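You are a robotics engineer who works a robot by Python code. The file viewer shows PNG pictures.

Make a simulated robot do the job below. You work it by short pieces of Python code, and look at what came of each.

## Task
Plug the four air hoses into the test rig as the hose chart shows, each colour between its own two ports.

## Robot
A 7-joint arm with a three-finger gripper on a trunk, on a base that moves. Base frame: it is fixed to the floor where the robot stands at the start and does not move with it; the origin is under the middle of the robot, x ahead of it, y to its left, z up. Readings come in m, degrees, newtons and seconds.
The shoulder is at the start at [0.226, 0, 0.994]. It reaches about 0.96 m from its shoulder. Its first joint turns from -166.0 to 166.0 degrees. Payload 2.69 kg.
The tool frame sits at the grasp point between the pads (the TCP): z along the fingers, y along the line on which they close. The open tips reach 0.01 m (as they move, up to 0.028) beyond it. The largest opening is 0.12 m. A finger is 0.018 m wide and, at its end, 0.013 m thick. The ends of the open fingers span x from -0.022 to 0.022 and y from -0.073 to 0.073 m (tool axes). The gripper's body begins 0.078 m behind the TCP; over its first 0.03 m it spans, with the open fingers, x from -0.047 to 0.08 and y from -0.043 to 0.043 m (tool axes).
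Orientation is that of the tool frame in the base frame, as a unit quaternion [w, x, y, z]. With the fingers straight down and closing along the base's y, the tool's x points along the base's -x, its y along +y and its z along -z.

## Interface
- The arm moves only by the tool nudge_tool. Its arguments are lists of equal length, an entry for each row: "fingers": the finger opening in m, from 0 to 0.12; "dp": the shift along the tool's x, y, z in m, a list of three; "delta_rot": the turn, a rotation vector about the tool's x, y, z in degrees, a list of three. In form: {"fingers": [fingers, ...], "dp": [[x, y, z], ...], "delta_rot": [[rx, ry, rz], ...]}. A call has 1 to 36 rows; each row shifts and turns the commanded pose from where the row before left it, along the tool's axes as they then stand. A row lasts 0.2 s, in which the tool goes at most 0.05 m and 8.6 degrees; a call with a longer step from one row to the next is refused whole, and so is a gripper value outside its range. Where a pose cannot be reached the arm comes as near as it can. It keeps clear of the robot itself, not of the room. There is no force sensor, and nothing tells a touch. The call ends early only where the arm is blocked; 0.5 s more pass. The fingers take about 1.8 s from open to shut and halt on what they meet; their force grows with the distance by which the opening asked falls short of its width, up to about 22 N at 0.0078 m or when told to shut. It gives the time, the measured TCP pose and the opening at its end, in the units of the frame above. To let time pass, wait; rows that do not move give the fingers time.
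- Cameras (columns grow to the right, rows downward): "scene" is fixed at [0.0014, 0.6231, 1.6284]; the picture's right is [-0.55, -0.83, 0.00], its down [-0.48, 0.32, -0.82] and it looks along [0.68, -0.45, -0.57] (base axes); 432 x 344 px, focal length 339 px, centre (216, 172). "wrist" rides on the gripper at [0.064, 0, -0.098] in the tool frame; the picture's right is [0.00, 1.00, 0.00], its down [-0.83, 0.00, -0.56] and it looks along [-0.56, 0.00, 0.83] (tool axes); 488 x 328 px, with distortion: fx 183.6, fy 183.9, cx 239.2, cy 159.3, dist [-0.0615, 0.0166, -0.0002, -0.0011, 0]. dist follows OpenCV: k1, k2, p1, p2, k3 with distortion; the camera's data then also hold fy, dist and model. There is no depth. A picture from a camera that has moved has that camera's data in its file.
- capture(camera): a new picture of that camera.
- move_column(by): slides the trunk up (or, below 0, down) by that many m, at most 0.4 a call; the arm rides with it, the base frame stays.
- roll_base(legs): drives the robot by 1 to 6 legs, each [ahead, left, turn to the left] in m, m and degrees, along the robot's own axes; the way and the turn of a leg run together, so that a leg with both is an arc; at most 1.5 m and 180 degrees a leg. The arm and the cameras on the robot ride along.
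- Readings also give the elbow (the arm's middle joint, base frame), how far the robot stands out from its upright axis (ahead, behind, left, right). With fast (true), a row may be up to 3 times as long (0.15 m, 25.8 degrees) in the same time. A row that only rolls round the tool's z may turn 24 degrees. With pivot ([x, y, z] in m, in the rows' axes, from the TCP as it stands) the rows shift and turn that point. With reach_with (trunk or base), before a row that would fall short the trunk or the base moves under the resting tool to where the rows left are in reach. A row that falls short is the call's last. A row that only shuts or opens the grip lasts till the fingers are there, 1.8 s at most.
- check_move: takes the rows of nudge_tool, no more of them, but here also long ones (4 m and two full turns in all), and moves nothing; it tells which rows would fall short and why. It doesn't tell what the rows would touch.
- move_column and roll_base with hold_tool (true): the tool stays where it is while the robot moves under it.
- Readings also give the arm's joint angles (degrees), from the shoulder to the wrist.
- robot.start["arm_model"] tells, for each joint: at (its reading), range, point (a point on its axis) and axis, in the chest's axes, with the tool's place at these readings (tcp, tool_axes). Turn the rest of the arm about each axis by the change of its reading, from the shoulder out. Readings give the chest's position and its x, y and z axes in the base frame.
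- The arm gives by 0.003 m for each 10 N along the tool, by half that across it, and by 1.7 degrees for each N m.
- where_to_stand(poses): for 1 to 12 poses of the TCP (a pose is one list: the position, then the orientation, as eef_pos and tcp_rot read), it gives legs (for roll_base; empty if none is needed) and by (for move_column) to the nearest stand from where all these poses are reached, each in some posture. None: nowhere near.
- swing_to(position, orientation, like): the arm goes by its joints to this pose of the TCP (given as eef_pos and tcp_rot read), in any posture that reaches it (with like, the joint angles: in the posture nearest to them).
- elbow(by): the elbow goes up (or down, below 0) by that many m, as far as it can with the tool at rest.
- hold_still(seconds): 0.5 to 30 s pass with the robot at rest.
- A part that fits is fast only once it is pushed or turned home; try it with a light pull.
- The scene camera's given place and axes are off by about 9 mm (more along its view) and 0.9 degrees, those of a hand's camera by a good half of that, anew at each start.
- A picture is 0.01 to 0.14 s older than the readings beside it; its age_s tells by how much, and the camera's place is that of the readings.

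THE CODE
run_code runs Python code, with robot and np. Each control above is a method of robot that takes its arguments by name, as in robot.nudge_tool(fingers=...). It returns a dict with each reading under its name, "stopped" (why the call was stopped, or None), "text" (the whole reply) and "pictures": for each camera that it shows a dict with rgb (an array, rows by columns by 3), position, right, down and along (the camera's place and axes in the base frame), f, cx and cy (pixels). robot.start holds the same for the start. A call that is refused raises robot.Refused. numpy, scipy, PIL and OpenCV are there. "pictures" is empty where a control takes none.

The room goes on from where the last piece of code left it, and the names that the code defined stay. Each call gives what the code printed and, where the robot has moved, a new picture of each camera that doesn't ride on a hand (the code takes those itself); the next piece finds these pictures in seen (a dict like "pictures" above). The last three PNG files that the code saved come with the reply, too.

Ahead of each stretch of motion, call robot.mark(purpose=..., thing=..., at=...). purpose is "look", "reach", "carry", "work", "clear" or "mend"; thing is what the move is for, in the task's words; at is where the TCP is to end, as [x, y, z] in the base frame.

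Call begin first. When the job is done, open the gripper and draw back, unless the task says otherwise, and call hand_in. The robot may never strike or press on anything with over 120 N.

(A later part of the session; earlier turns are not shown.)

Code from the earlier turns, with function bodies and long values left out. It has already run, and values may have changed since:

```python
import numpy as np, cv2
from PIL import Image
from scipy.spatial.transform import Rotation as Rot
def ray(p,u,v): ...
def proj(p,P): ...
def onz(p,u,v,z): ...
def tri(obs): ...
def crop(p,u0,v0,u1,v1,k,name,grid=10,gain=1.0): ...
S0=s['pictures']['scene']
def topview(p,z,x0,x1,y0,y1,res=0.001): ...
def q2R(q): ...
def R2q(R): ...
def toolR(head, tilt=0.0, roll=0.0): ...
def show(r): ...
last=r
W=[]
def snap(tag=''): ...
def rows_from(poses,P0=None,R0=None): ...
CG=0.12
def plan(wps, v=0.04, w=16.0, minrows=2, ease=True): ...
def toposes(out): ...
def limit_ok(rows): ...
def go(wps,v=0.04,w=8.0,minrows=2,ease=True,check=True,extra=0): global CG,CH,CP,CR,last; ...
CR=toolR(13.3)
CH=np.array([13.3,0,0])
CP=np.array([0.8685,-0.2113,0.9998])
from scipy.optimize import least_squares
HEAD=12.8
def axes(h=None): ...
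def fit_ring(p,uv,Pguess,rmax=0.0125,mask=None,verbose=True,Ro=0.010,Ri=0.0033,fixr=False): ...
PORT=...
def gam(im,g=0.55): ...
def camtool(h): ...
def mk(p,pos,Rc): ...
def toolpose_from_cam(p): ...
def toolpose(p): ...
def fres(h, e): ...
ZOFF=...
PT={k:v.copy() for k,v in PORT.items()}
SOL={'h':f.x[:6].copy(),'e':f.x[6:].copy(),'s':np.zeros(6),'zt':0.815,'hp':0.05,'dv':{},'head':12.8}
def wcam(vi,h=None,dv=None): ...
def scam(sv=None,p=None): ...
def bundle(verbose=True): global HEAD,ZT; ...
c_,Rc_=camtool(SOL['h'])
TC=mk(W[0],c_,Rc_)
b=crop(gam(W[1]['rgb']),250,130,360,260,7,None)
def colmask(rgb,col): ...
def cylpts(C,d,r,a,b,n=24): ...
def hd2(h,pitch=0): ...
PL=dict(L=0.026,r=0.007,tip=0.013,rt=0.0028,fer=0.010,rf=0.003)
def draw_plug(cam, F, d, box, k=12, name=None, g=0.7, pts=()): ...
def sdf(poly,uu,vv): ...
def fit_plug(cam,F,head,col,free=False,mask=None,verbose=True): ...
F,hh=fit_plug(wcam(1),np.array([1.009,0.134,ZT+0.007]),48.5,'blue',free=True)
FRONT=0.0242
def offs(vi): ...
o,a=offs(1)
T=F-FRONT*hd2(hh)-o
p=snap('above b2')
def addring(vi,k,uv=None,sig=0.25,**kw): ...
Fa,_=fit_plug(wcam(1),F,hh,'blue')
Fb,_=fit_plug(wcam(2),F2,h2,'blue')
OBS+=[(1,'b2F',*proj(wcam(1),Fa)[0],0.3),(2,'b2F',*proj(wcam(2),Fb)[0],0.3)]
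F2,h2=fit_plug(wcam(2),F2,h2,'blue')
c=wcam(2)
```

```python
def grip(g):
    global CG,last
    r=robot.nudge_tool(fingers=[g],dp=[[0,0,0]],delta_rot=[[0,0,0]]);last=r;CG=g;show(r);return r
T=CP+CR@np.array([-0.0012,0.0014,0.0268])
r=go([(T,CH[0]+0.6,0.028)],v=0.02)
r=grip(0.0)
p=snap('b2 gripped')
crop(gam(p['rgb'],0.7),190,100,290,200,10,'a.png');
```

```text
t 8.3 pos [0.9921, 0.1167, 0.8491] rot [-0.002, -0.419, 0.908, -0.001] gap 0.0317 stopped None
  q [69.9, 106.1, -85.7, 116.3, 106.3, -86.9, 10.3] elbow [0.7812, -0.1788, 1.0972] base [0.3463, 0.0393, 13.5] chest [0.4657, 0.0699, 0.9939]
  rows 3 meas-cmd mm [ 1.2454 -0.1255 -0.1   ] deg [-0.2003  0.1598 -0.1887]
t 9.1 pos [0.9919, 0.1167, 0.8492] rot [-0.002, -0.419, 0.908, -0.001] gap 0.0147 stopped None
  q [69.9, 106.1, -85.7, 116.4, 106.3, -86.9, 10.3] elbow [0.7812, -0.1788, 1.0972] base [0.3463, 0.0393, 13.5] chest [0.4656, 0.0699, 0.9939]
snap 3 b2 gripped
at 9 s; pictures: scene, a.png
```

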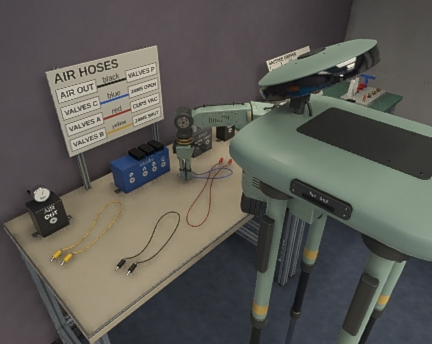

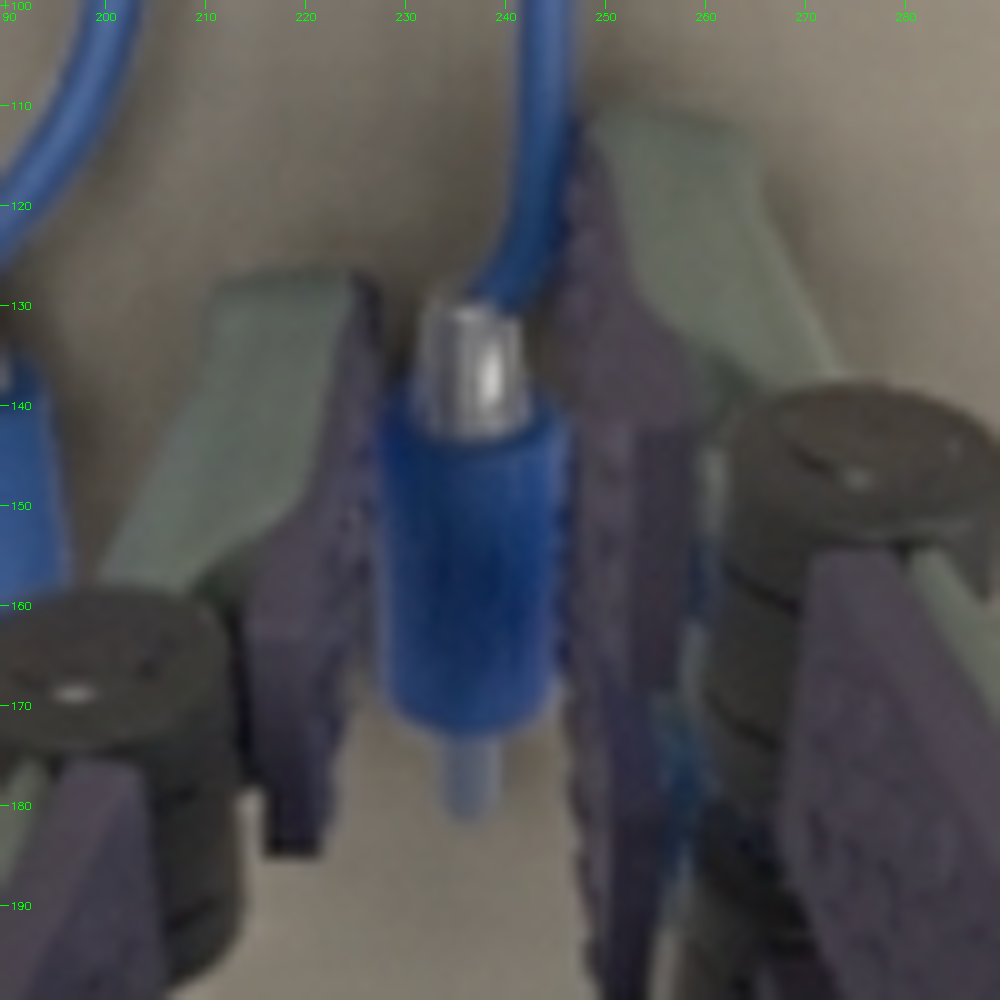

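```python
PL.update(r=0.0075,L=0.024,rt=0.0025,tip=0.013,fer=0.010,rf=0.004)
def tcam(p):
    c_,Rc_=camtool(SOL['h']);return mk(p,c_,Rc_)
def draw_tool(p,Ft,dt,box,k=12,name='a.png',pts=()):
    return draw_plug(tcam(p),Ft,dt,box,k,name,pts=pts)
c=wcam(3);print(offs(3));zp=(c['P'][2]-(ZT+0.0075));print('plug z in tool',zp)
for nm,uv in {'tipend':(236.3,181.7),'bodyfront top':(236.3,173.2),'rear top':(236.6,144.5)}.items(): print(nm,onz(tcam(W[3]),*uv,zp-(0.0075 if 'top' in nm else 0.0015)))
Ft=np.array([-0.0243,0.0002,zp]);dt=np.array([-1.,0,0])
draw_tool(W[3],Ft,dt,(205,115,270,195),12,'a.png');
U,Wv,Z=axes()
robot.mark(purpose='carry',thing='blue hose plug to VALVES C',at=[float(x) for x in PORT['C']-0.024*U+0.021*Z])
o=np.array([0.0014,0.0001,0.0002])
T=PORT['C']-(0.010+0.013)*U-toolR(HEAD)@Ft-o
mid=CP+0.25*(T-CP);mid[2]=CP[2]+0.028
r=go([(mid,CH[0]-9,0.0),(T,HEAD,0.0)],v=0.025,w=7)
p=snap('before C');c=wcam(4);print(offs(4))
draw_plug(c,c['P']+c['Rt']@Ft,c['Rt']@dt,(205,125,270,215),11,'b.png',pts=[PORT['C']]);
crop(p,0,0,488,328,3,'w.png',grid=20,gain=1.2);
```

```text
(array([0.0014, 0.0001, 0.0003]), array([-0.2477,  0.1125, -0.0384]))
plug z in tool 0.02135665523246033
tipend [-0.0389  0.      0.0199]
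bodyfront top [-0.0247  0.0001  0.0139]
rear top [0.0015 0.0002 0.0139]
t 11.0 pos [1.0134, 0.173, 0.8898] rot [0.0, -0.117, 0.993, 0.001] gap 0.0147 stopped None
  q [60.3, 108.5, -83.3, 108.8, 109.7, -90.1, 49.6] elbow [0.8249, -0.1352, 1.1104] base [0.3463, 0.0393, 13.5] chest [0.4662, 0.0695, 0.9925]
  rows 7 meas-cmd mm [-0.8221  0.6244 -0.1046] deg [0.1138 0.0133 0.1135]
snap 4 before C
(array([ 0.0001,  0.0005, -0.0004]), array([0.0841, 0.0514, 0.243 ]))
at 11 s; pictures: scene, a.png, b.png, w.png
```

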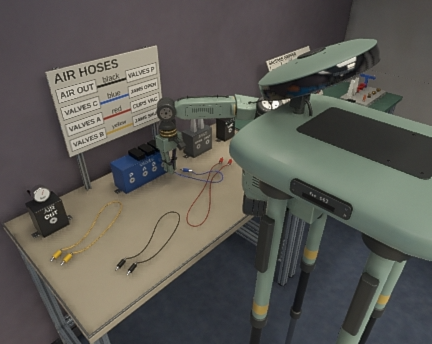

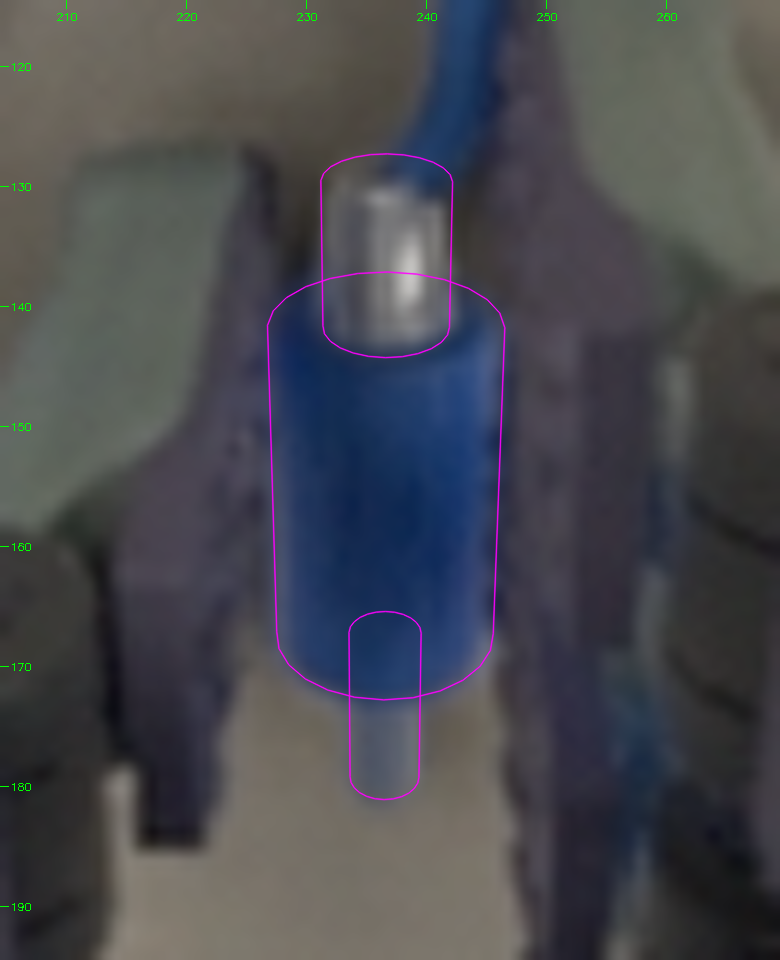

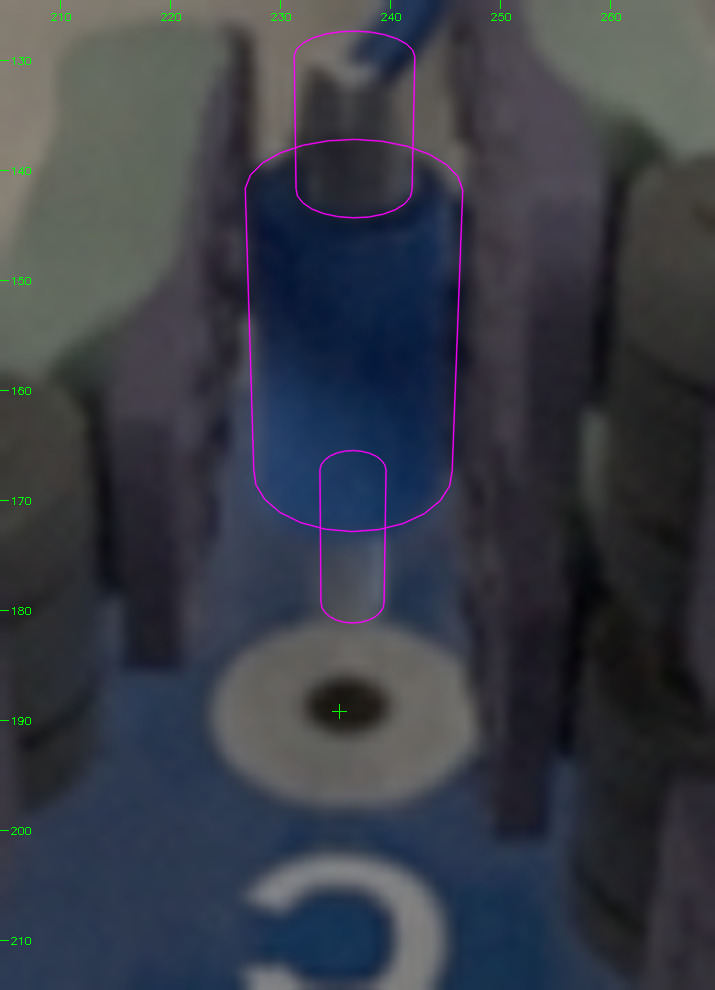

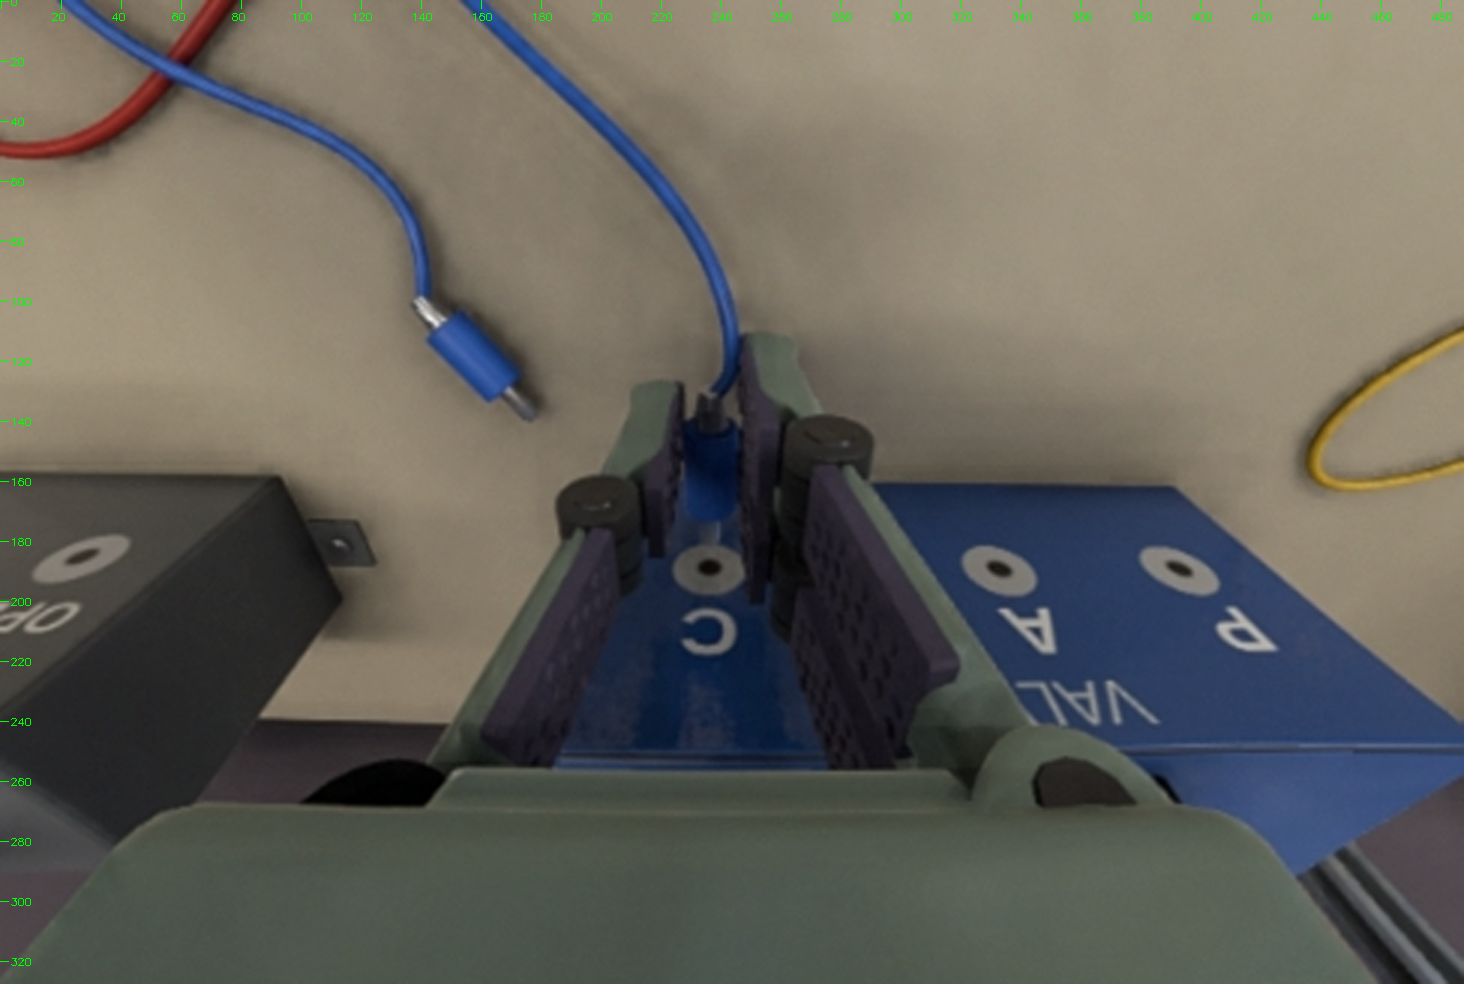

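```python
addring(4,'C',mask=lambda u,v:(u<246)&(v>183));addring(4,'A');addring(4,'P');addring(4,'OPEN')
OBS+=[(4,'jaw_bl',92.3,158,0.6),(4,'val_bl',390.5,161.5,0.6),(4,'bolt',112.5,181,0.7)]
fb=bundle()
def port_in_tool(vi,k):
    c=wcam(vi);ob=[o for o in OBS if o[0]==vi and o[1]==k][0];o,d=ray(c,ob[2],ob[3]);U=axes()[0]
    X=o+d*((PORT[k]-o)@U)/(d@U);return c['Rt'].T@(X-c['P']),c['Rt'].T@U
print(port_in_tool(4,'C'),offs(4))
c=wcam(3);zp=(c['P'][2]-(ZT+0.0075));print('plug z in tool',zp)
Fb1,hb1=fit_plug(wcam(4),PT['b1']+0.012*hd2(50),50,'blue',free=True)
draw_plug(wcam(4),Fb1,hd2(hb1),(125,90,190,150),14,'a.png');
```

```text
ring [235.4 189.2] -> [236.06 188.76] R [11.25  3.54] rms 3.3
ring [332.1 189.6] -> [332.54 189.36] R [11.07  3.66] rms 3.7
ring [392.6 189.5] -> [392.46 189.3 ] R [11.04  3.63] rms 4.1
ring [ 26.2 185.2] -> [ 27.16 185.27] R [11.01  3.82] rms 3.9
h [ 2.4004  1.2989 -3.5044 -0.0377 -0.1778 -0.6482] sd [0.49 0.34 0.9  0.11 0.18 0.12]
e [10.1259 27.776   0.2787  0.8193] s [-8.5911  3.9615 -0.103  -0.1492  0.1489  0.4422]
zt 0.8203 +-1.3 hp 0.0480 head 13.28 cost 26.916111097426125 102
  VAC [ 1.1549 -0.2103  0.8683] u,w 1.0757 -0.4699
  SHUT [ 1.1198 -0.0621  0.8682] u,w 1.0756 -0.3177
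  OPEN [ 1.107  -0.0074  0.8683] u,w 1.0757 -0.2615
  C [1.0617 0.184  0.8683] u,w 1.0756 -0.0648
  B [1.0514 0.2275 0.8682] u,w 1.0756 -0.0201
  A [1.0412 0.271  0.8683] u,w 1.0756 0.0247
  P [1.0275 0.329  0.8683] u,w 1.0756 0.0842
  AIR [0.957  0.6257 0.8683] u,w 1.0752 0.3891
  dv 0 [ 0.26  0.4   0.28  0.04 -0.04  0.02]
  dv 1 [-0.44  0.36  0.15 -0.04  0.01 -0.04]
  dv 2 [ 0.17 -0.64 -0.64 -0.01  0.01  0.  ]
  dv 4 [ 0.09 -0.2   0.17  0.02 -0.01 -0.  ]
(array([-0.0486, -0.0002,  0.0214]), array([-1.    , -0.005 , -0.0002])) (array([ 0.0002,  0.0004, -0.0003]), array([0.1052, 0.0364, 0.2411]))
plug z in tool 0.021686206448702006
plug F [1.0389 0.1093 0.8272] head 48.8 [25.3174  7.0366] rms 0.06
at 11 s; pictures: a.png
```

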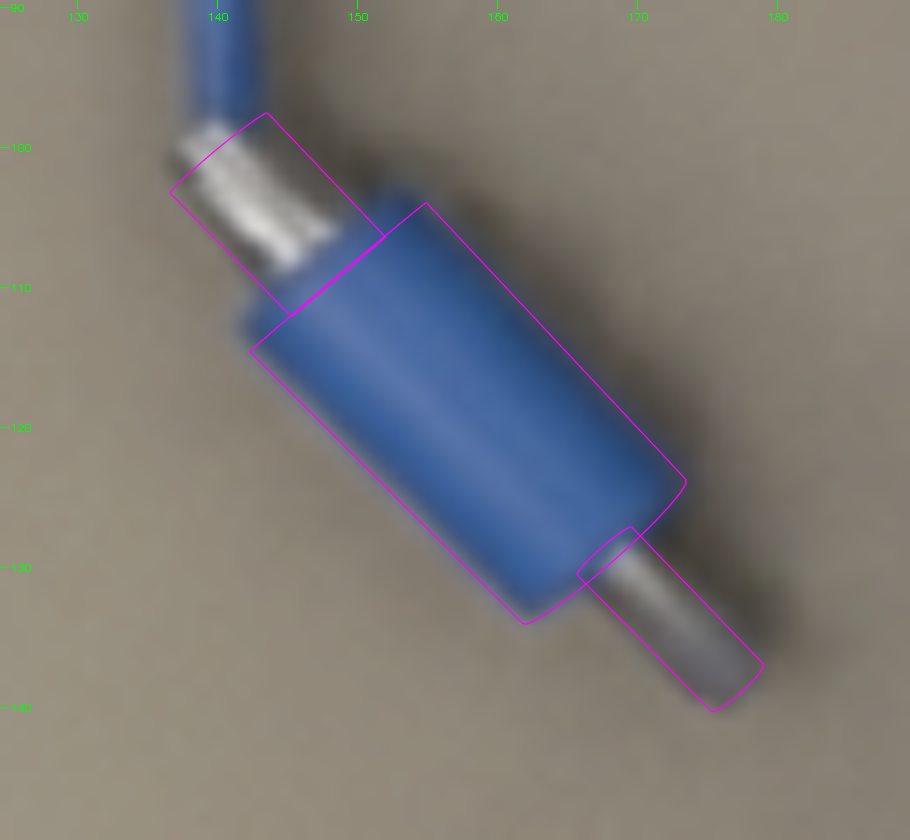

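```python
PL.update(r=0.0074,L=0.0255,tip=0.014,fer=0.009,rf=0.004)
Ft=np.array([-0.0246,0.0001,0.0215])
robot.mark(purpose='work',thing='push blue hose plug into VALVES C',at=[float(x) for x in PORT['C']-0.024*U+0.021*Z])
T=CP+CR@np.array([-0.016,-0.0002,0.0])
r=go([(T,CH[0]-0.15,0.0)],v=0.006)
p=snap('half in C');c=wcam(5);print(offs(5))
a=draw_plug(c,c['P']+c['Rt']@Ft,c['Rt']@dt,(205,125,270,205),11,None,pts=[PORT['C']]);b=crop(gam(p['rgb'],0.6),205,125,270,205,11,None)
Image.fromarray(np.hstack([a,b])).save('a.png')
```

```text
t 12.3 pos [1.028, 0.1777, 0.8908] rot [-0.001, -0.117, 0.993, 0.0] gap 0.0147 stopped None
  q [58.3, 108.2, -83.9, 105.5, 109.2, -90.8, 48.2] elbow [0.8286, -0.1242, 1.1091] base [0.3463, 0.0393, 13.5] chest [0.4659, 0.0694, 0.9925]
  rows 5 meas-cmd mm [-1.8374  1.8311  0.8954] deg [-0.0131  0.1138  0.2635]
snap 5 half in C
(array([-0.0014,  0.001 ,  0.0016]), array([0.0115, 0.0948, 0.4159]))
at 12 s; pictures: scene, a.png
```

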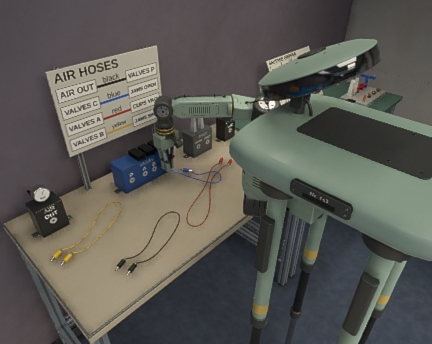

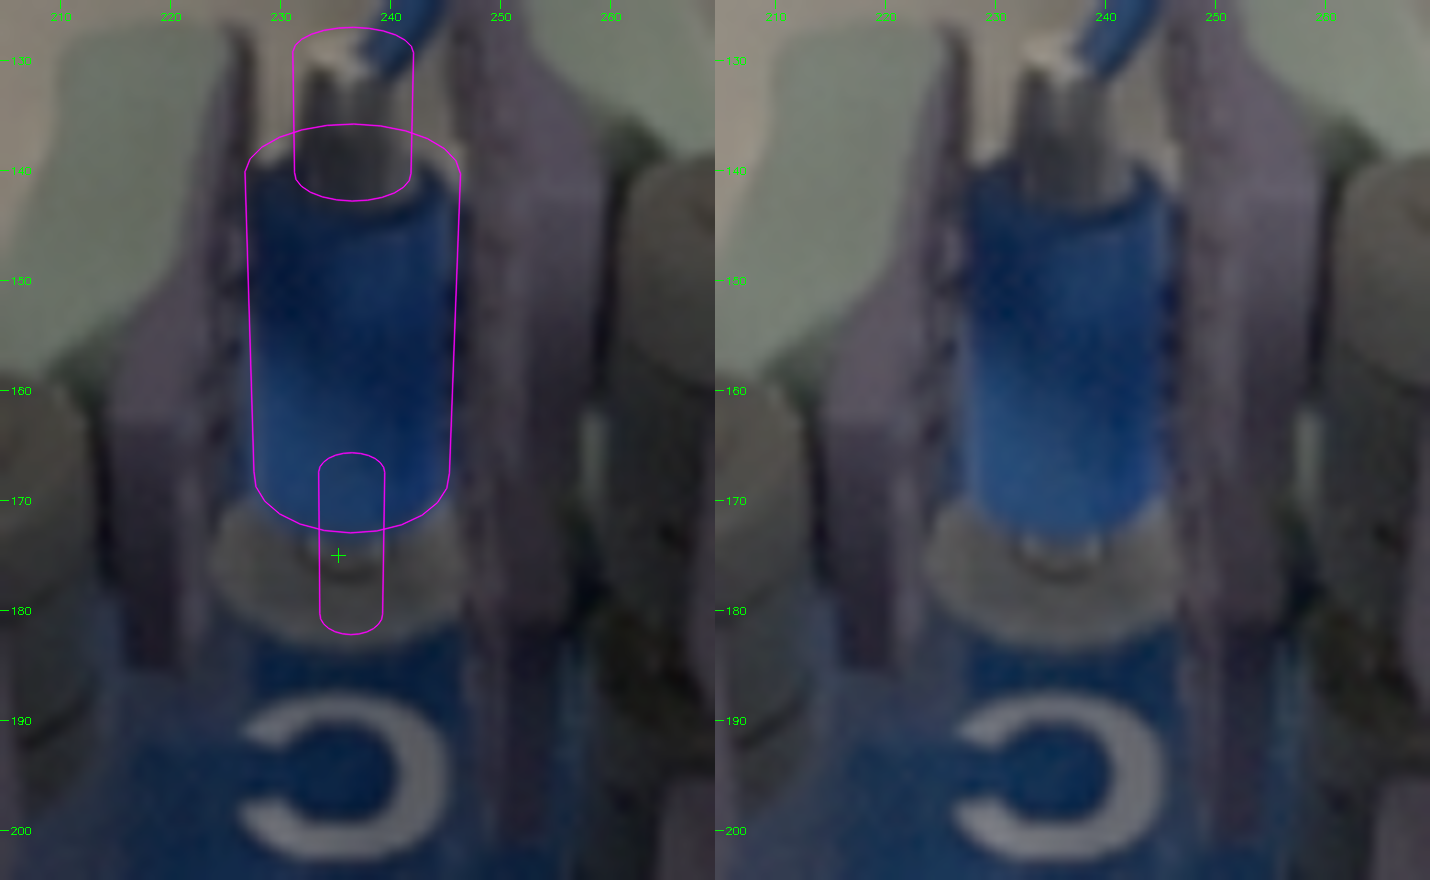

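```python
def locate(vi,keys,masks={},verbose=True):
    # tool pose from the visible port rings (rig fixed)
    SOL['dv'].pop(vi,None);ob=[]
    for k in keys:
        c=wcam(vi);uv=proj(c,PORT[k])[0]
        ob.append((k,fit_ring(c,uv,PORT[k],Ro=0.011,Ri=0.0035,rmax=0.0138,mask=masks.get(k),verbose=verbose)))
    def res(x):
        c=wcam(vi,dv=x);return np.r_[np.ravel([(proj(c,PORT[k])[0]-u)/0.15 for k,u in ob]),x[:3]/1.0,x[3:]/0.15]
    g=least_squares(res,np.zeros(6));SOL['dv'][vi]=g.x
    if verbose: print('dv',g.x.round(2),'res',g.fun[:-6].round(1))
    return wcam(vi)
def rel(vi,k):
    c=wcam(vi);return (c['Rt'].T@(PORT[k]-c['P'])*1000).round(2)
locate(4,['A','P','OPEN']);print(rel(4,'C'),offs(4))
locate(5,['A','P','OPEN']);print(rel(5,'C'),offs(5))
```

```text
ring [332.4 189.5] -> [332.54 189.36] R [11.1   3.67] rms 3.7
ring [392.4 189.5] -> [392.46 189.3 ] R [11.08  3.64] rms 4.1
ring [ 26.8 185.3] -> [ 27.16 185.27] R [11.06  3.83] rms 3.9
dv [ 0.05 -0.22  0.17  0.03  0.   -0.01] res [-0.1  0.   0.1  0.   0.  -0. ]
[-48.68  -0.18  21.32] (array([ 0.0001,  0.0003, -0.0003]), array([0.1103, 0.0542, 0.2367]))
ring [335.8 176. ] -> [336.96 175.71] R [11.16  3.72] rms 4.2
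ring [398.1 176.4] -> [399.32 176.07] R [11.13  3.68] rms 5.3
ring [ 18.1 171.5] -> [ 17.89 171.17] R [11.2   3.92] rms 4.1
dv [ 0.75 -0.54 -0.31  0.01  0.    0.02] res [-0.2 -0.1  0.1  0.1  0.   0.1]
[-33.47  -0.2   22.82] (array([-0.0007,  0.0004,  0.0013]), array([0.0241, 0.0964, 0.4355]))
at 12 s; pictures: none, as the robot has not moved
```

```python
T=CP+CR@np.array([-0.011,-0.0001,0.0008])
r=go([(T,CH[0],0.0)],v=0.005,extra=1)
p=snap('home C');c=locate(6,['A','P','OPEN']);print(rel(6,'C'),offs(6))
a=draw_plug(c,c['P']+c['Rt']@Ft,c['Rt']@dt,(205,125,270,205),11,None,pts=[PORT['C']]);b=crop(gam(p['rgb'],0.6),205,125,270,205,11,None)
Image.fromarray(np.hstack([a,b])).save('a.png')
```

```text
t 13.4 pos [1.0358, 0.1795, 0.892] rot [-0.007, -0.118, 0.993, -0.001] gap 0.0147 stopped None
  q [56.8, 107.8, -84.4, 103.0, 109.4, -91.9, 47.0] elbow [0.8366, -0.1158, 1.1121] base [0.3462, 0.0393, 13.5] chest [0.465, 0.0681, 0.9944]
  rows 5 meas-cmd mm [-4.7706  1.221   2.8954] deg [-0.2059  0.7837  0.3773]
snap 6 home C
ring [337.7 168.9] -> [339.27 169.62] R [11.04  3.67] rms 3.9
ring [401.2 169.6] -> [402.77 170.28] R [11.    3.65] rms 5.2
ring [ 11.8 163.7] -> [ 11.7  164.62] R [11.24  3.89] rms 4.3
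dv [ 0.11 -1.11 -0.9   0.07  0.03  0.01] res [-0.5 -0.1  0.3  0.   0.1 -0.1]
[-26.52  -0.29  22.77] (array([-0.0043, -0.0003,  0.0024]), array([-0.112 ,  0.8991,  0.5759]))
at 13 s; pictures: scene, a.png
```

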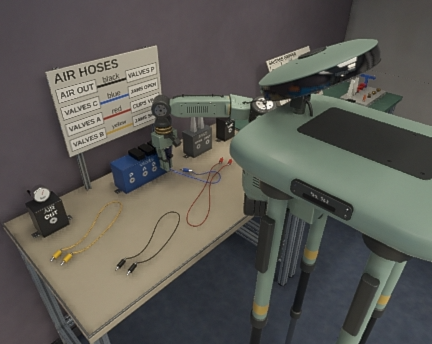

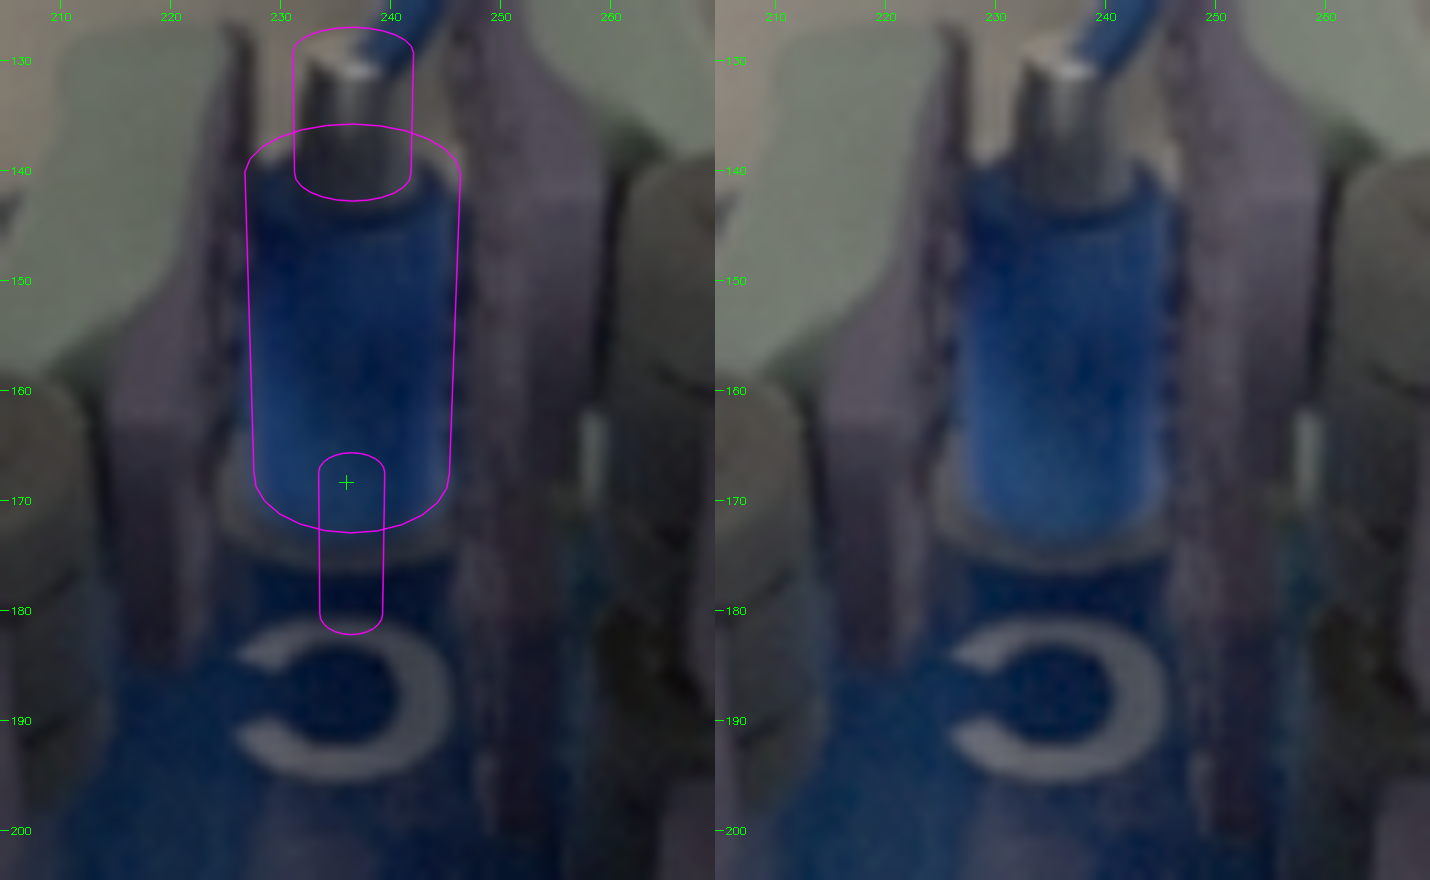

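```python
robot.mark(purpose='work',thing='light pull on blue hose plug in VALVES C',at=[float(x) for x in CP-0.0065*U])
T=CP+CR@np.array([0.0065,0.0,-0.0018])
r=go([(T,CH[0],0.0)],v=0.004,extra=1)
p=snap('pull C');c=locate(7,['A','P','OPEN']);print(rel(7,'C'),offs(7))
a=crop(gam(W[6]['rgb'],0.6),205,125,270,205,11,None);b=crop(gam(p['rgb'],0.6),205,125,270,205,11,None)
Image.fromarray(np.hstack([a,b])).save('a.png')
```

```text
t 14.5 pos [1.0355, 0.1794, 0.8916] rot [-0.001, -0.118, 0.993, 0.0] gap 0.0147 stopped None
  q [57.5, 107.8, -84.0, 104.1, 108.9, -91.2, 47.6] elbow [0.8316, -0.1219, 1.1098] base [0.342, 0.0409, 13.1] chest [0.467, 0.0699, 0.9944]
  rows 5 meas-cmd mm [1.2583 2.6027 0.6954] deg [-0.0131  0.1138  0.3773]
snap 7 pull C
ring [338.2 168.6] -> [339.26 169.54] R [10.98  3.63] rms 3.9
ring [401.9 169.3] -> [402.71 170.09] R [10.95  3.64] rms 5.0
ring [ 11.3 164. ] -> [ 11.65 165.09] R [11.13  3.88] rms 4.2
dv [-0.34 -0.97 -0.62  0.07  0.03  0.01] res [-0.4 -0.1  0.3  0.   0.  -0.1]
[-26.61  -0.25  22.74] (array([0.0016, 0.0011, 0.0002]), array([0.1303, 0.1811, 0.5132]))
at 15 s; pictures: scene, a.png
```

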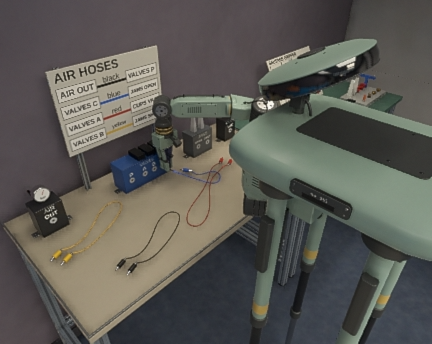

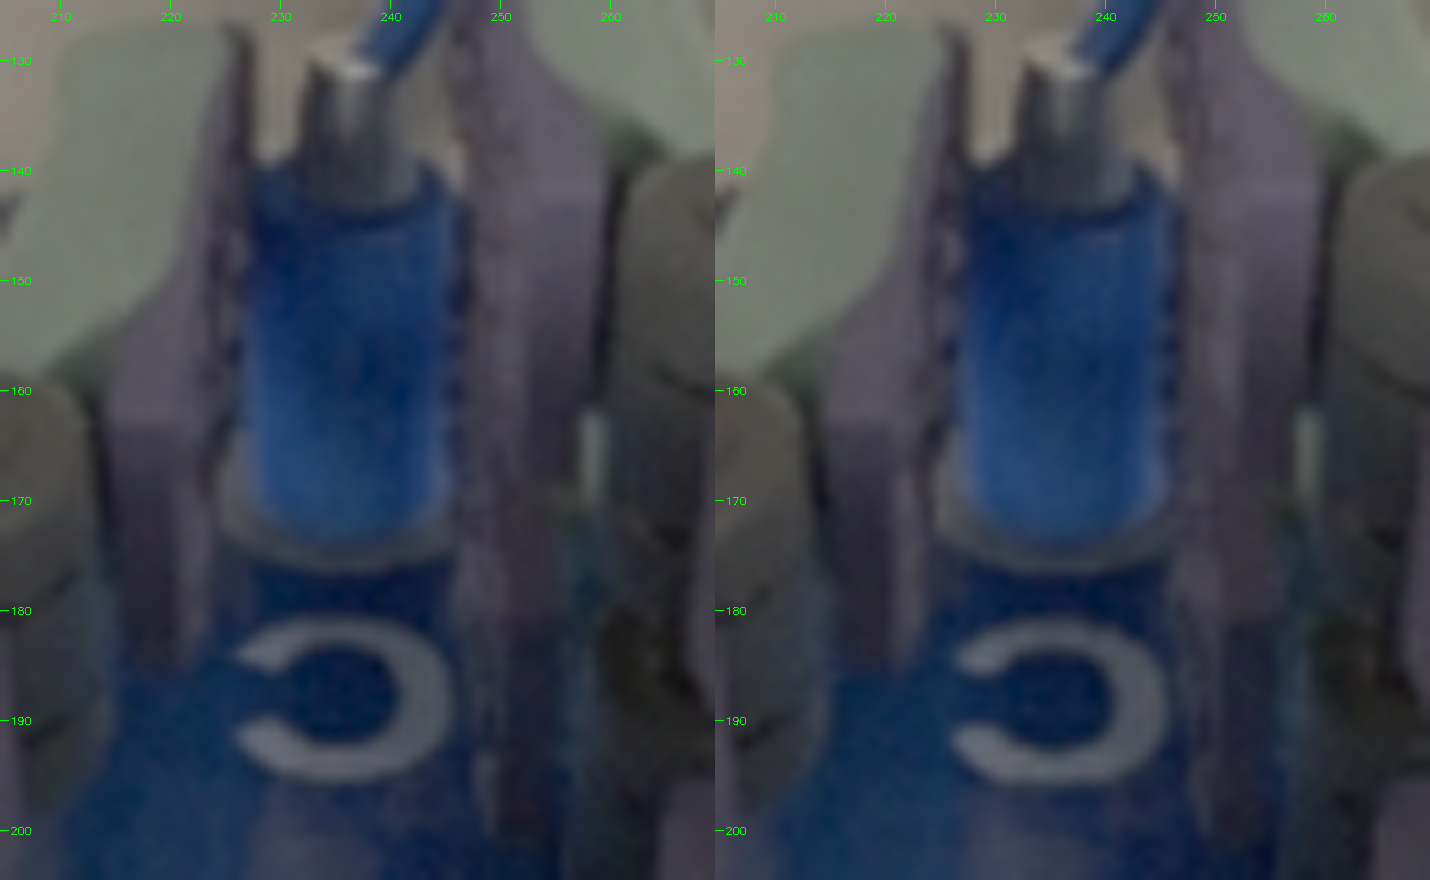

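```python
U,Wv,Z=axes()
def uwz(P): return np.array([P@U,P@Wv,P[2]]).round(4)
def fromuw(u,w,z): return u*U+w*Wv+z*Z
sc=scam()
for nm,uv in {'jaw1 base front':(194,132),'jaw1 base front r':(196.5,130.7),'jaw2 base front':(201.3,128.7),'jaw2 r':(203.7,127.3),'jaw top FL':(192,135.3),'jaw top BL':(182,131.5),'cup stem':(225.3,116.5),'cup top FL':(223.5,119.8),'air top FL':(35,212),'air top FR':(61,199.5),'air top BL':(25,203)}.items(): print(nm,uwz(onz(sc,*uv,0.9303)))
def onu(c,u,v,uu):
    o,d=ray(c,u,v);return o+d*(uu-o@U)/(d@U)
print('jaw tops',uwz(onu(sc,192,115.5,1.11)),uwz(onu(sc,200,112,1.11)))
print('cup top',uwz(onu(sc,225.3,110.5,1.11)))
for uu in (1.09,1.10,1.11): print('gauge centre',uwz(onu(sc,41.5,194.3,uu)),'low edge',uwz(onu(sc,43,201,uu-0.01)))
print('W1 jaw',uwz(onz(wcam(1),18.5,175,0.9303)),uwz(onz(wcam(1),19.5,157.5,0.9303)),uwz(onz(wcam(1),63,154,0.9303)),uwz(onz(wcam(1),53,201,0.9303)))
print('W1 sol',uwz(onz(wcam(1),213,233,0.9303)),uwz(onz(wcam(1),203.8,222,0.9303)))
crop(gam(S0['rgb'],0.7),15,175,80,245,14,'a.png');crop(gam(W[1]['rgb'],0.7),0,110,100,220,9,'b.png');
```

```text
jaw1 base front [ 1.0954 -0.2589  0.9303]
jaw1 base front r [ 1.0962 -0.2745  0.9303]
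jaw2 base front [ 1.0945 -0.3018  0.9303]
jaw2 r [ 1.0962 -0.3183  0.9303]
jaw top FL [ 1.0802 -0.233   0.9303]
jaw top BL [ 1.1358 -0.2261  0.9303]
cup stem [ 1.1006 -0.4642  0.9303]
cup top FL [ 1.0834 -0.4331  0.9303]
air top FL [1.0723 0.4295 0.9303]
air top FR [1.0723 0.3468 0.9303]
air top BL [1.1375 0.4335 0.9303]
jaw tops [ 1.11   -0.2644  1.0011] [ 1.11   -0.3113  1.0014]
cup top [ 1.11   -0.4738  0.9544]
gauge centre [1.09   0.3909 0.9673] low edge [1.08   0.3959 0.9493]
gauge centre [1.1    0.3886 0.9604] low edge [1.09   0.3936 0.9421]
gauge centre [1.11   0.3863 0.9535] low edge [1.1    0.3914 0.9349]
W1 jaw [ 1.1189 -0.2571  0.9303] [ 1.0966 -0.2574  0.9303] [ 1.0711 -0.2293  0.9303] [ 1.1367 -0.2286  0.9303]
W1 sol [ 1.083  -0.082   0.9303] [ 1.0731 -0.0993  0.9303]
at 15 s; pictures: a.png, b.png
```

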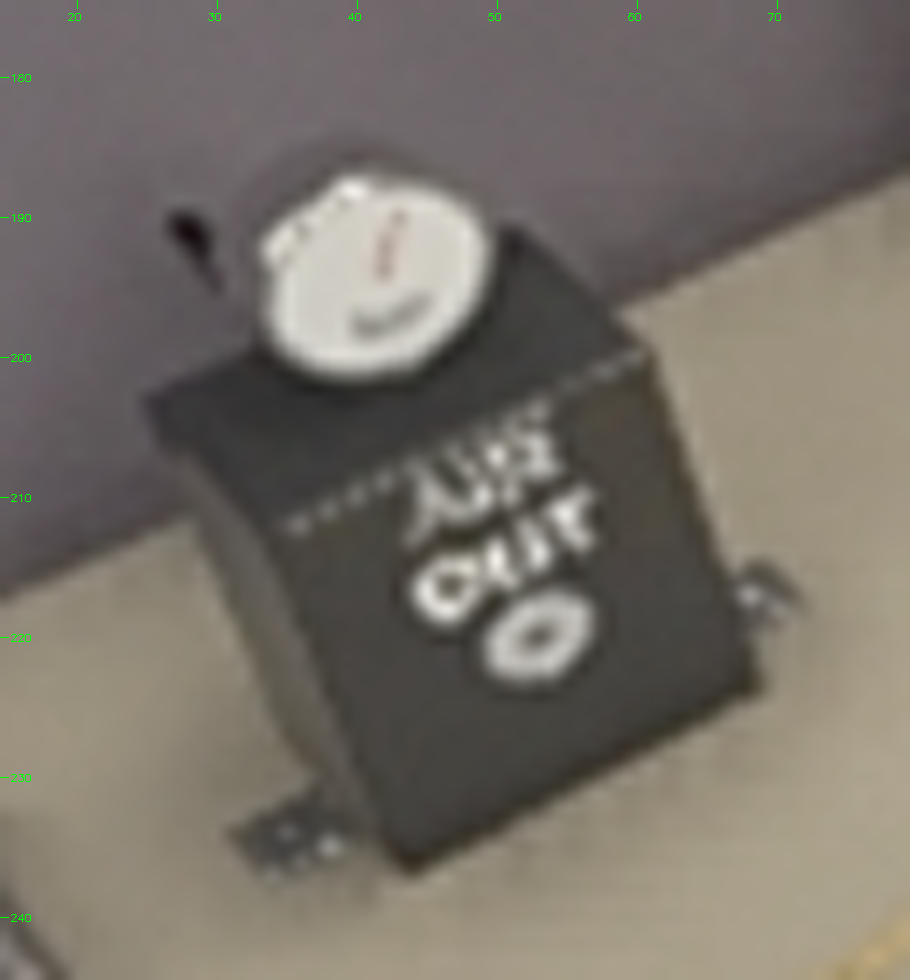

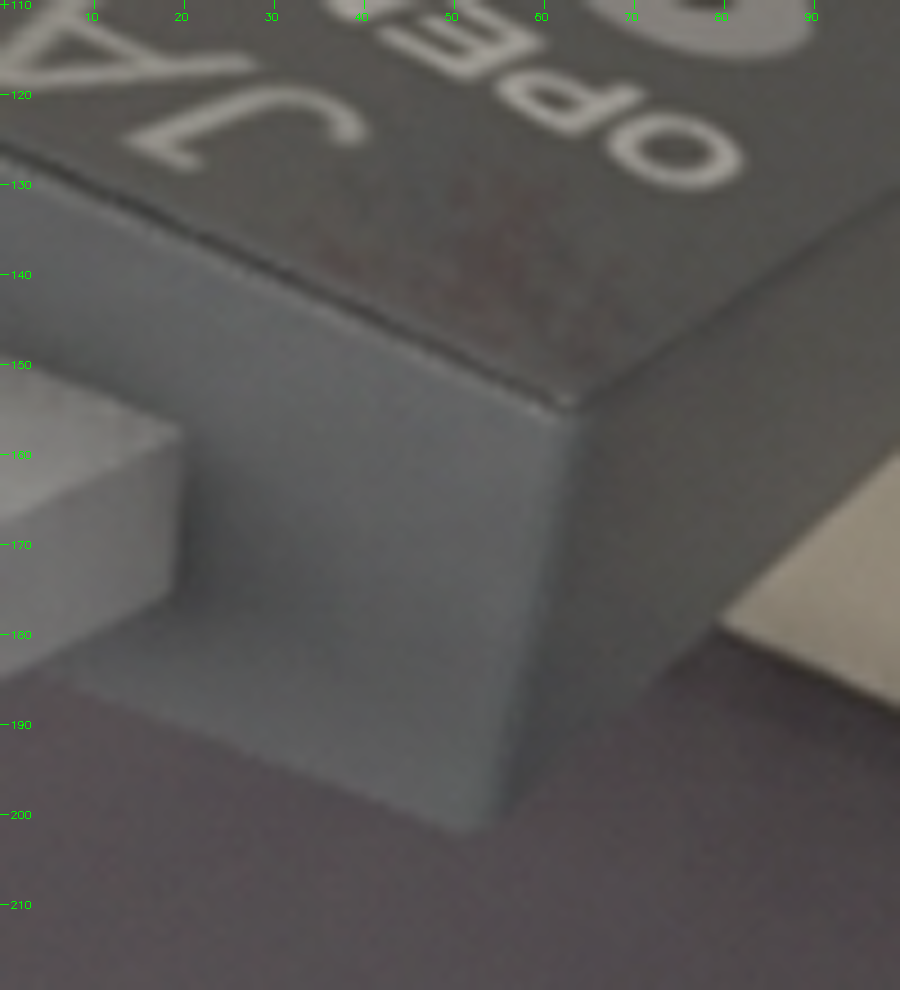

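```python
TILT=4.0;FD=0.0252;GZ=0.0295+0.0005   # plug front ahead of TCP; TCP over table
OFF=np.array([0.0008,0.0003,0.0])
def hoverpos(F,head,dz=0.027): 
    T=F-FD*hd2(head)-OFF;T[2]=ZT+GZ+dz;return T
robot.mark(purpose='clear',thing='blue hose plug in VALVES C',at=[float(x) for x in CP+np.array([0,0,0.025])])
grip(0.032)
Fb1,hb1=fit_plug(wcam(4),Fb1,hb1,'blue')
T=hoverpos(Fb1,hb1)
robot.mark(purpose='reach',thing='second blue hose plug',at=[float(x) for x in hoverpos(Fb1,hb1,0)])
w1=CP+0.026*Z-0.006*U
w2=(w1+T)/2-0.008*U;w2[2]=w1[2]+0.002
r=go([(w1,CH[0],0.032,0),(w2,(CH[0]+hb1)/2,0.032,2),(T,hb1,0.032,TILT)],v=0.025,w=7)
p=snap('above b1');vi=len(W)-1;c=wcam(vi);print(offs(vi))
F2,h2=fit_plug(c,Fb1,hb1,'blue')
draw_plug(c,F2,hd2(h2),(200,95,280,175),12,'a.png')
crop(p,0,0,488,328,3,'w.png',grid=20,gain=1.2);
```

```text
t 15.3 pos [1.0358, 0.1771, 0.8913] rot [-0.001, -0.113, 0.994, 0.001] gap 0.0324 stopped None
  q [57.7, 107.8, -84.0, 104.3, 108.9, -91.2, 48.0] elbow [0.8328, -0.1206, 1.1064] base [0.3418, 0.0409, 13.1] chest [0.4666, 0.0697, 0.9945]
plug F [1.0387 0.1094 0.8272] head 49.0 [] rms 0.08
t 17.4 pos [1.0196, 0.0892, 0.8775] rot [0.031, -0.414, 0.909, 0.011] gap 0.0324 stopped None
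  q [72.3, 99.8, -78.7, 111.9, 102.8, -92.8, 5.6] elbow [0.7728, -0.1919, 1.063] base [0.3418, 0.0409, 13.1] chest [0.4661, 0.0686, 0.9947]
  rows 8 meas-cmd mm [-1.7331 -0.8558  0.2329] deg [-0.3958 -0.0868 -0.0217]
snap 8 above b1
(array([-0.0014, -0.0008,  0.0002]), array([-0.3008, -0.1127,  0.1586]))
plug F [1.0381 0.1082 0.8272] head 49.3 [] rms 0.08
at 17 s; pictures: scene, a.png, w.png
```

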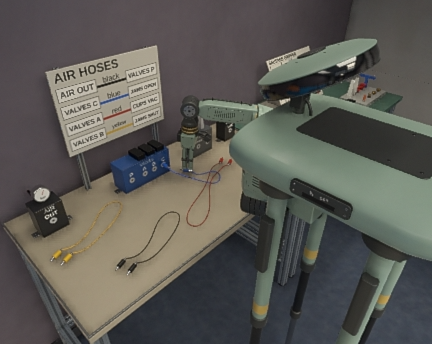

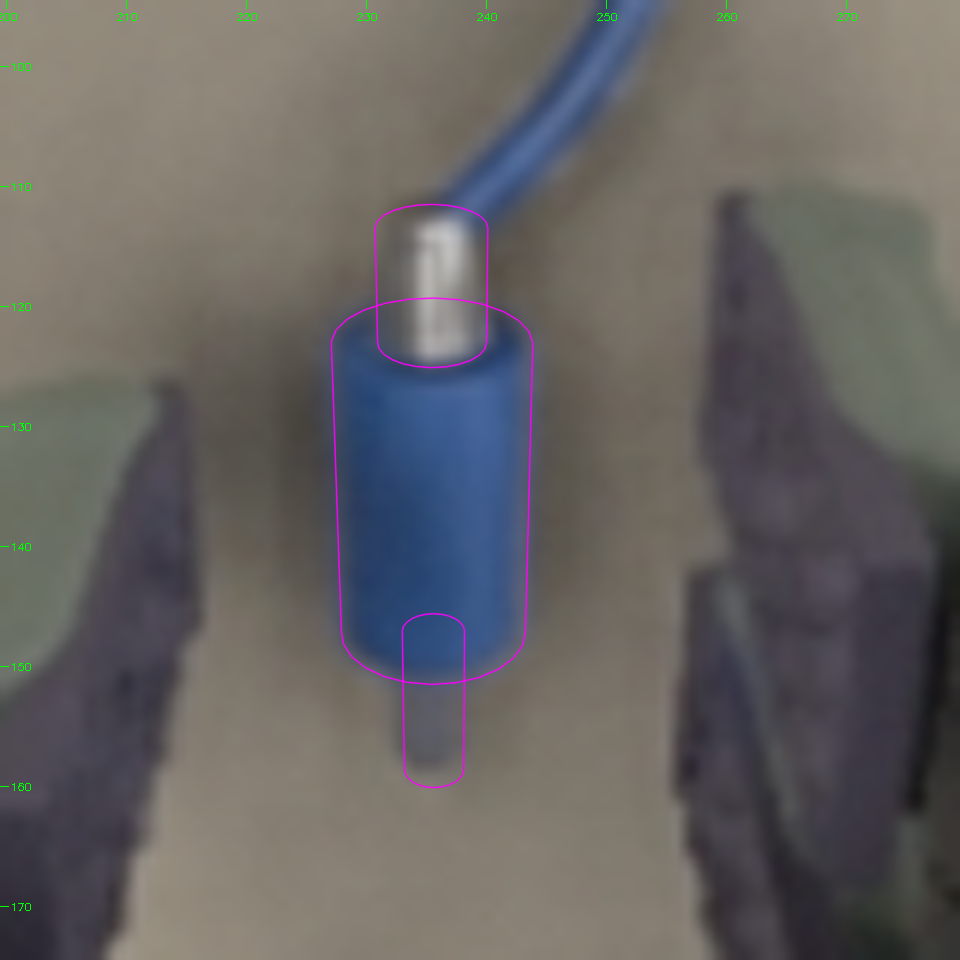

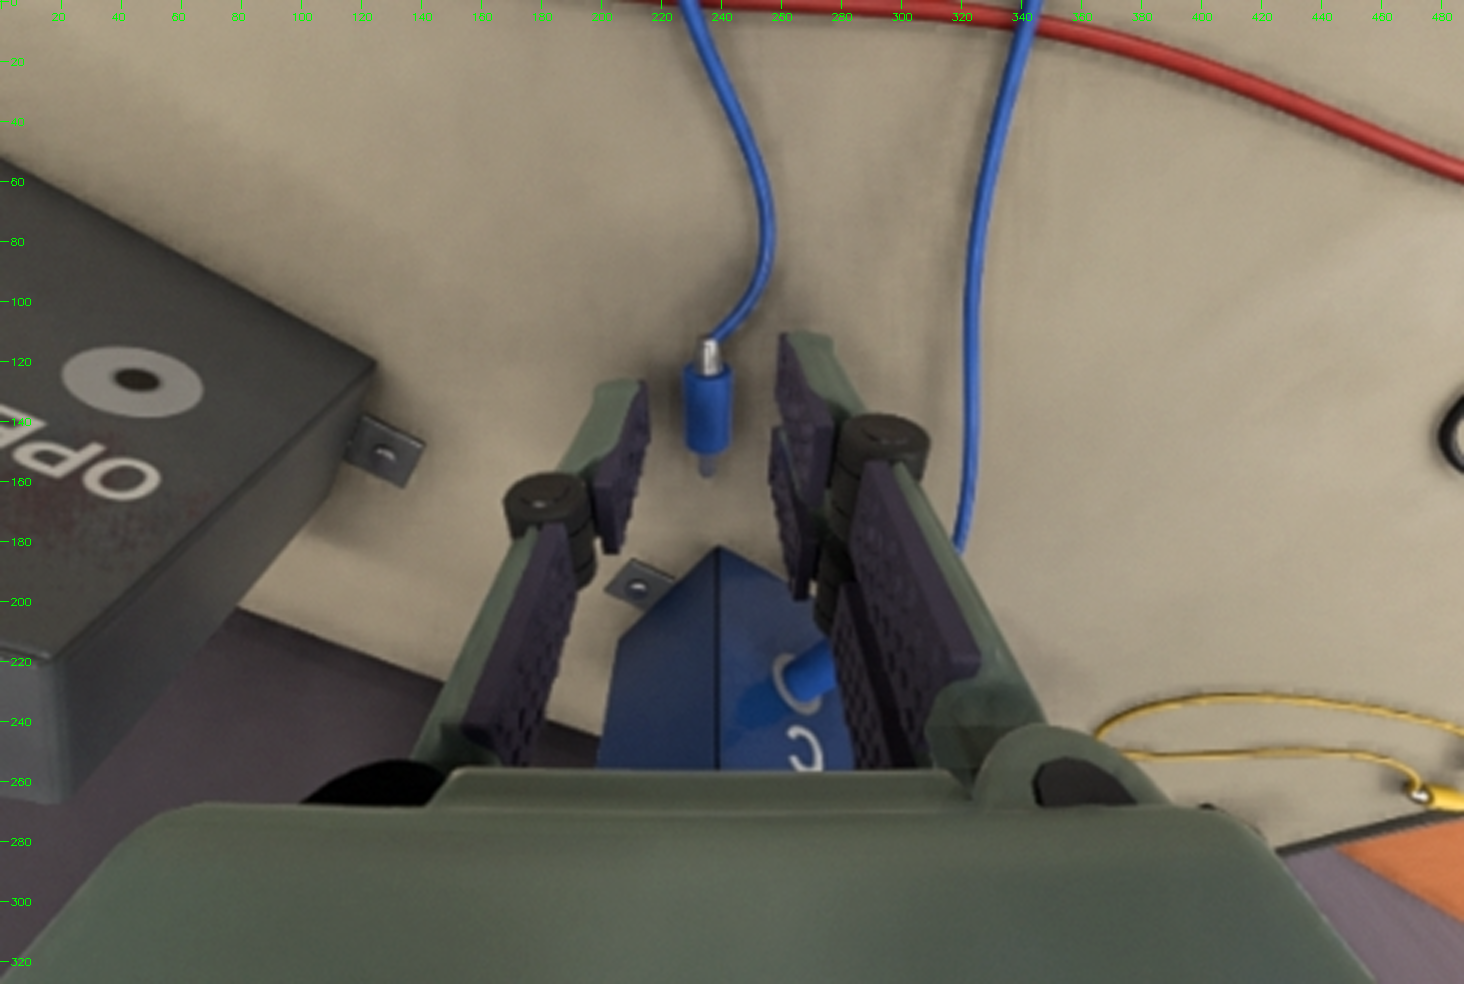

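```python
addring(8,'OPEN')
OBS+=[(8,'jaw_bl',125,120.5,0.6),(8,'val_br',239,181.3,0.6),(8,'bolt',127.7,151.5,0.6)]
for vi in (5,6,7):
    for k in ['A','P','OPEN']: addring(vi,k,verbose=False)
fb=bundle()
c=wcam(8);F2,h2=fit_plug(c,F2,h2,'blue',free=True);print(offs(8))
U,Wv,Z=axes()
a=draw_plug(c,PORT['C'],U,(245,205,290,245),16,None,g=0.6,pts=[PORT['C']]);b=crop(gam(W[8]['rgb'],0.6),245,205,290,245,16,None)
t=np.linspace(0,2*np.pi,40);uv=(proj(c,PORT['C']+0.011*(np.outer(np.cos(t),Wv)+np.outer(np.sin(t),Z)))-[245,205]+0.5)*16
cv2.polylines(a,[uv.astype(np.int32)],True,(0,255,0),1)
Image.fromarray(np.hstack([a,b])).save('a.png')
print(rel(4,'C'),rel(5,'C'),rel(6,'C'),rel(7,'C'))
```

```text
ring [ 45.5 127.2] -> [ 45.38 126.49] R [11.15  3.78] rms 4.0
h [ 2.3889  1.2041 -3.3173 -0.0627 -0.2131 -0.6705] sd [0.46 0.32 0.89 0.1  0.16 0.12]
e [10.1585 27.7343  0.287   0.7186] s [-10.1645   4.7928   0.6899  -0.1486   0.1397   0.4564]
zt 0.8202 +-1.2 hp 0.0480 head 13.29 cost 32.29010039652015 128
  VAC [ 1.1551 -0.2101  0.8682] u,w 1.0758 -0.47
  SHUT [ 1.1201 -0.0619  0.8682] u,w 1.0758 -0.3178
  OPEN [ 1.1072 -0.0073  0.8682] u,w 1.0758 -0.2616
  C [1.0618 0.1844 0.8682] u,w 1.0758 -0.0646
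  B [1.0515 0.228  0.8682] u,w 1.0758 -0.0198
  A [1.0412 0.2718 0.8682] u,w 1.0758 0.0251
  P [1.0275 0.3298 0.8682] u,w 1.0758 0.0847
  AIR [0.9569 0.6268 0.8682] u,w 1.0753 0.39
  dv 2 [ 0.11 -0.47 -0.46 -0.03  0.    0.02]
  dv 4 [-0.09  0.18  0.46  0.02 -0.02  0.  ]
  dv 5 [ 0.57 -0.05 -0.02 -0.01 -0.01  0.  ]
  dv 6 [-0.05 -0.51 -0.64  0.02  0.01 -0.02]
  dv 7 [-0.49 -0.38 -0.38  0.02  0.01 -0.02]
  dv 8 [ 0.37  0.38  0.29  0.01 -0.    0.01]
plug F [1.0385 0.1086 0.8272] head 49.4 [24.8483  7.3733] rms 0.08
(array([-0.001 , -0.0004,  0.0005]), array([-0.2935, -0.1169,  0.1637]))
[-48.95  -0.2   21.7 ] [-33.77  -0.3   23.18] [-26.77  -0.48  23.09] [-26.85  -0.44  23.05]
at 17 s; pictures: a.png
```

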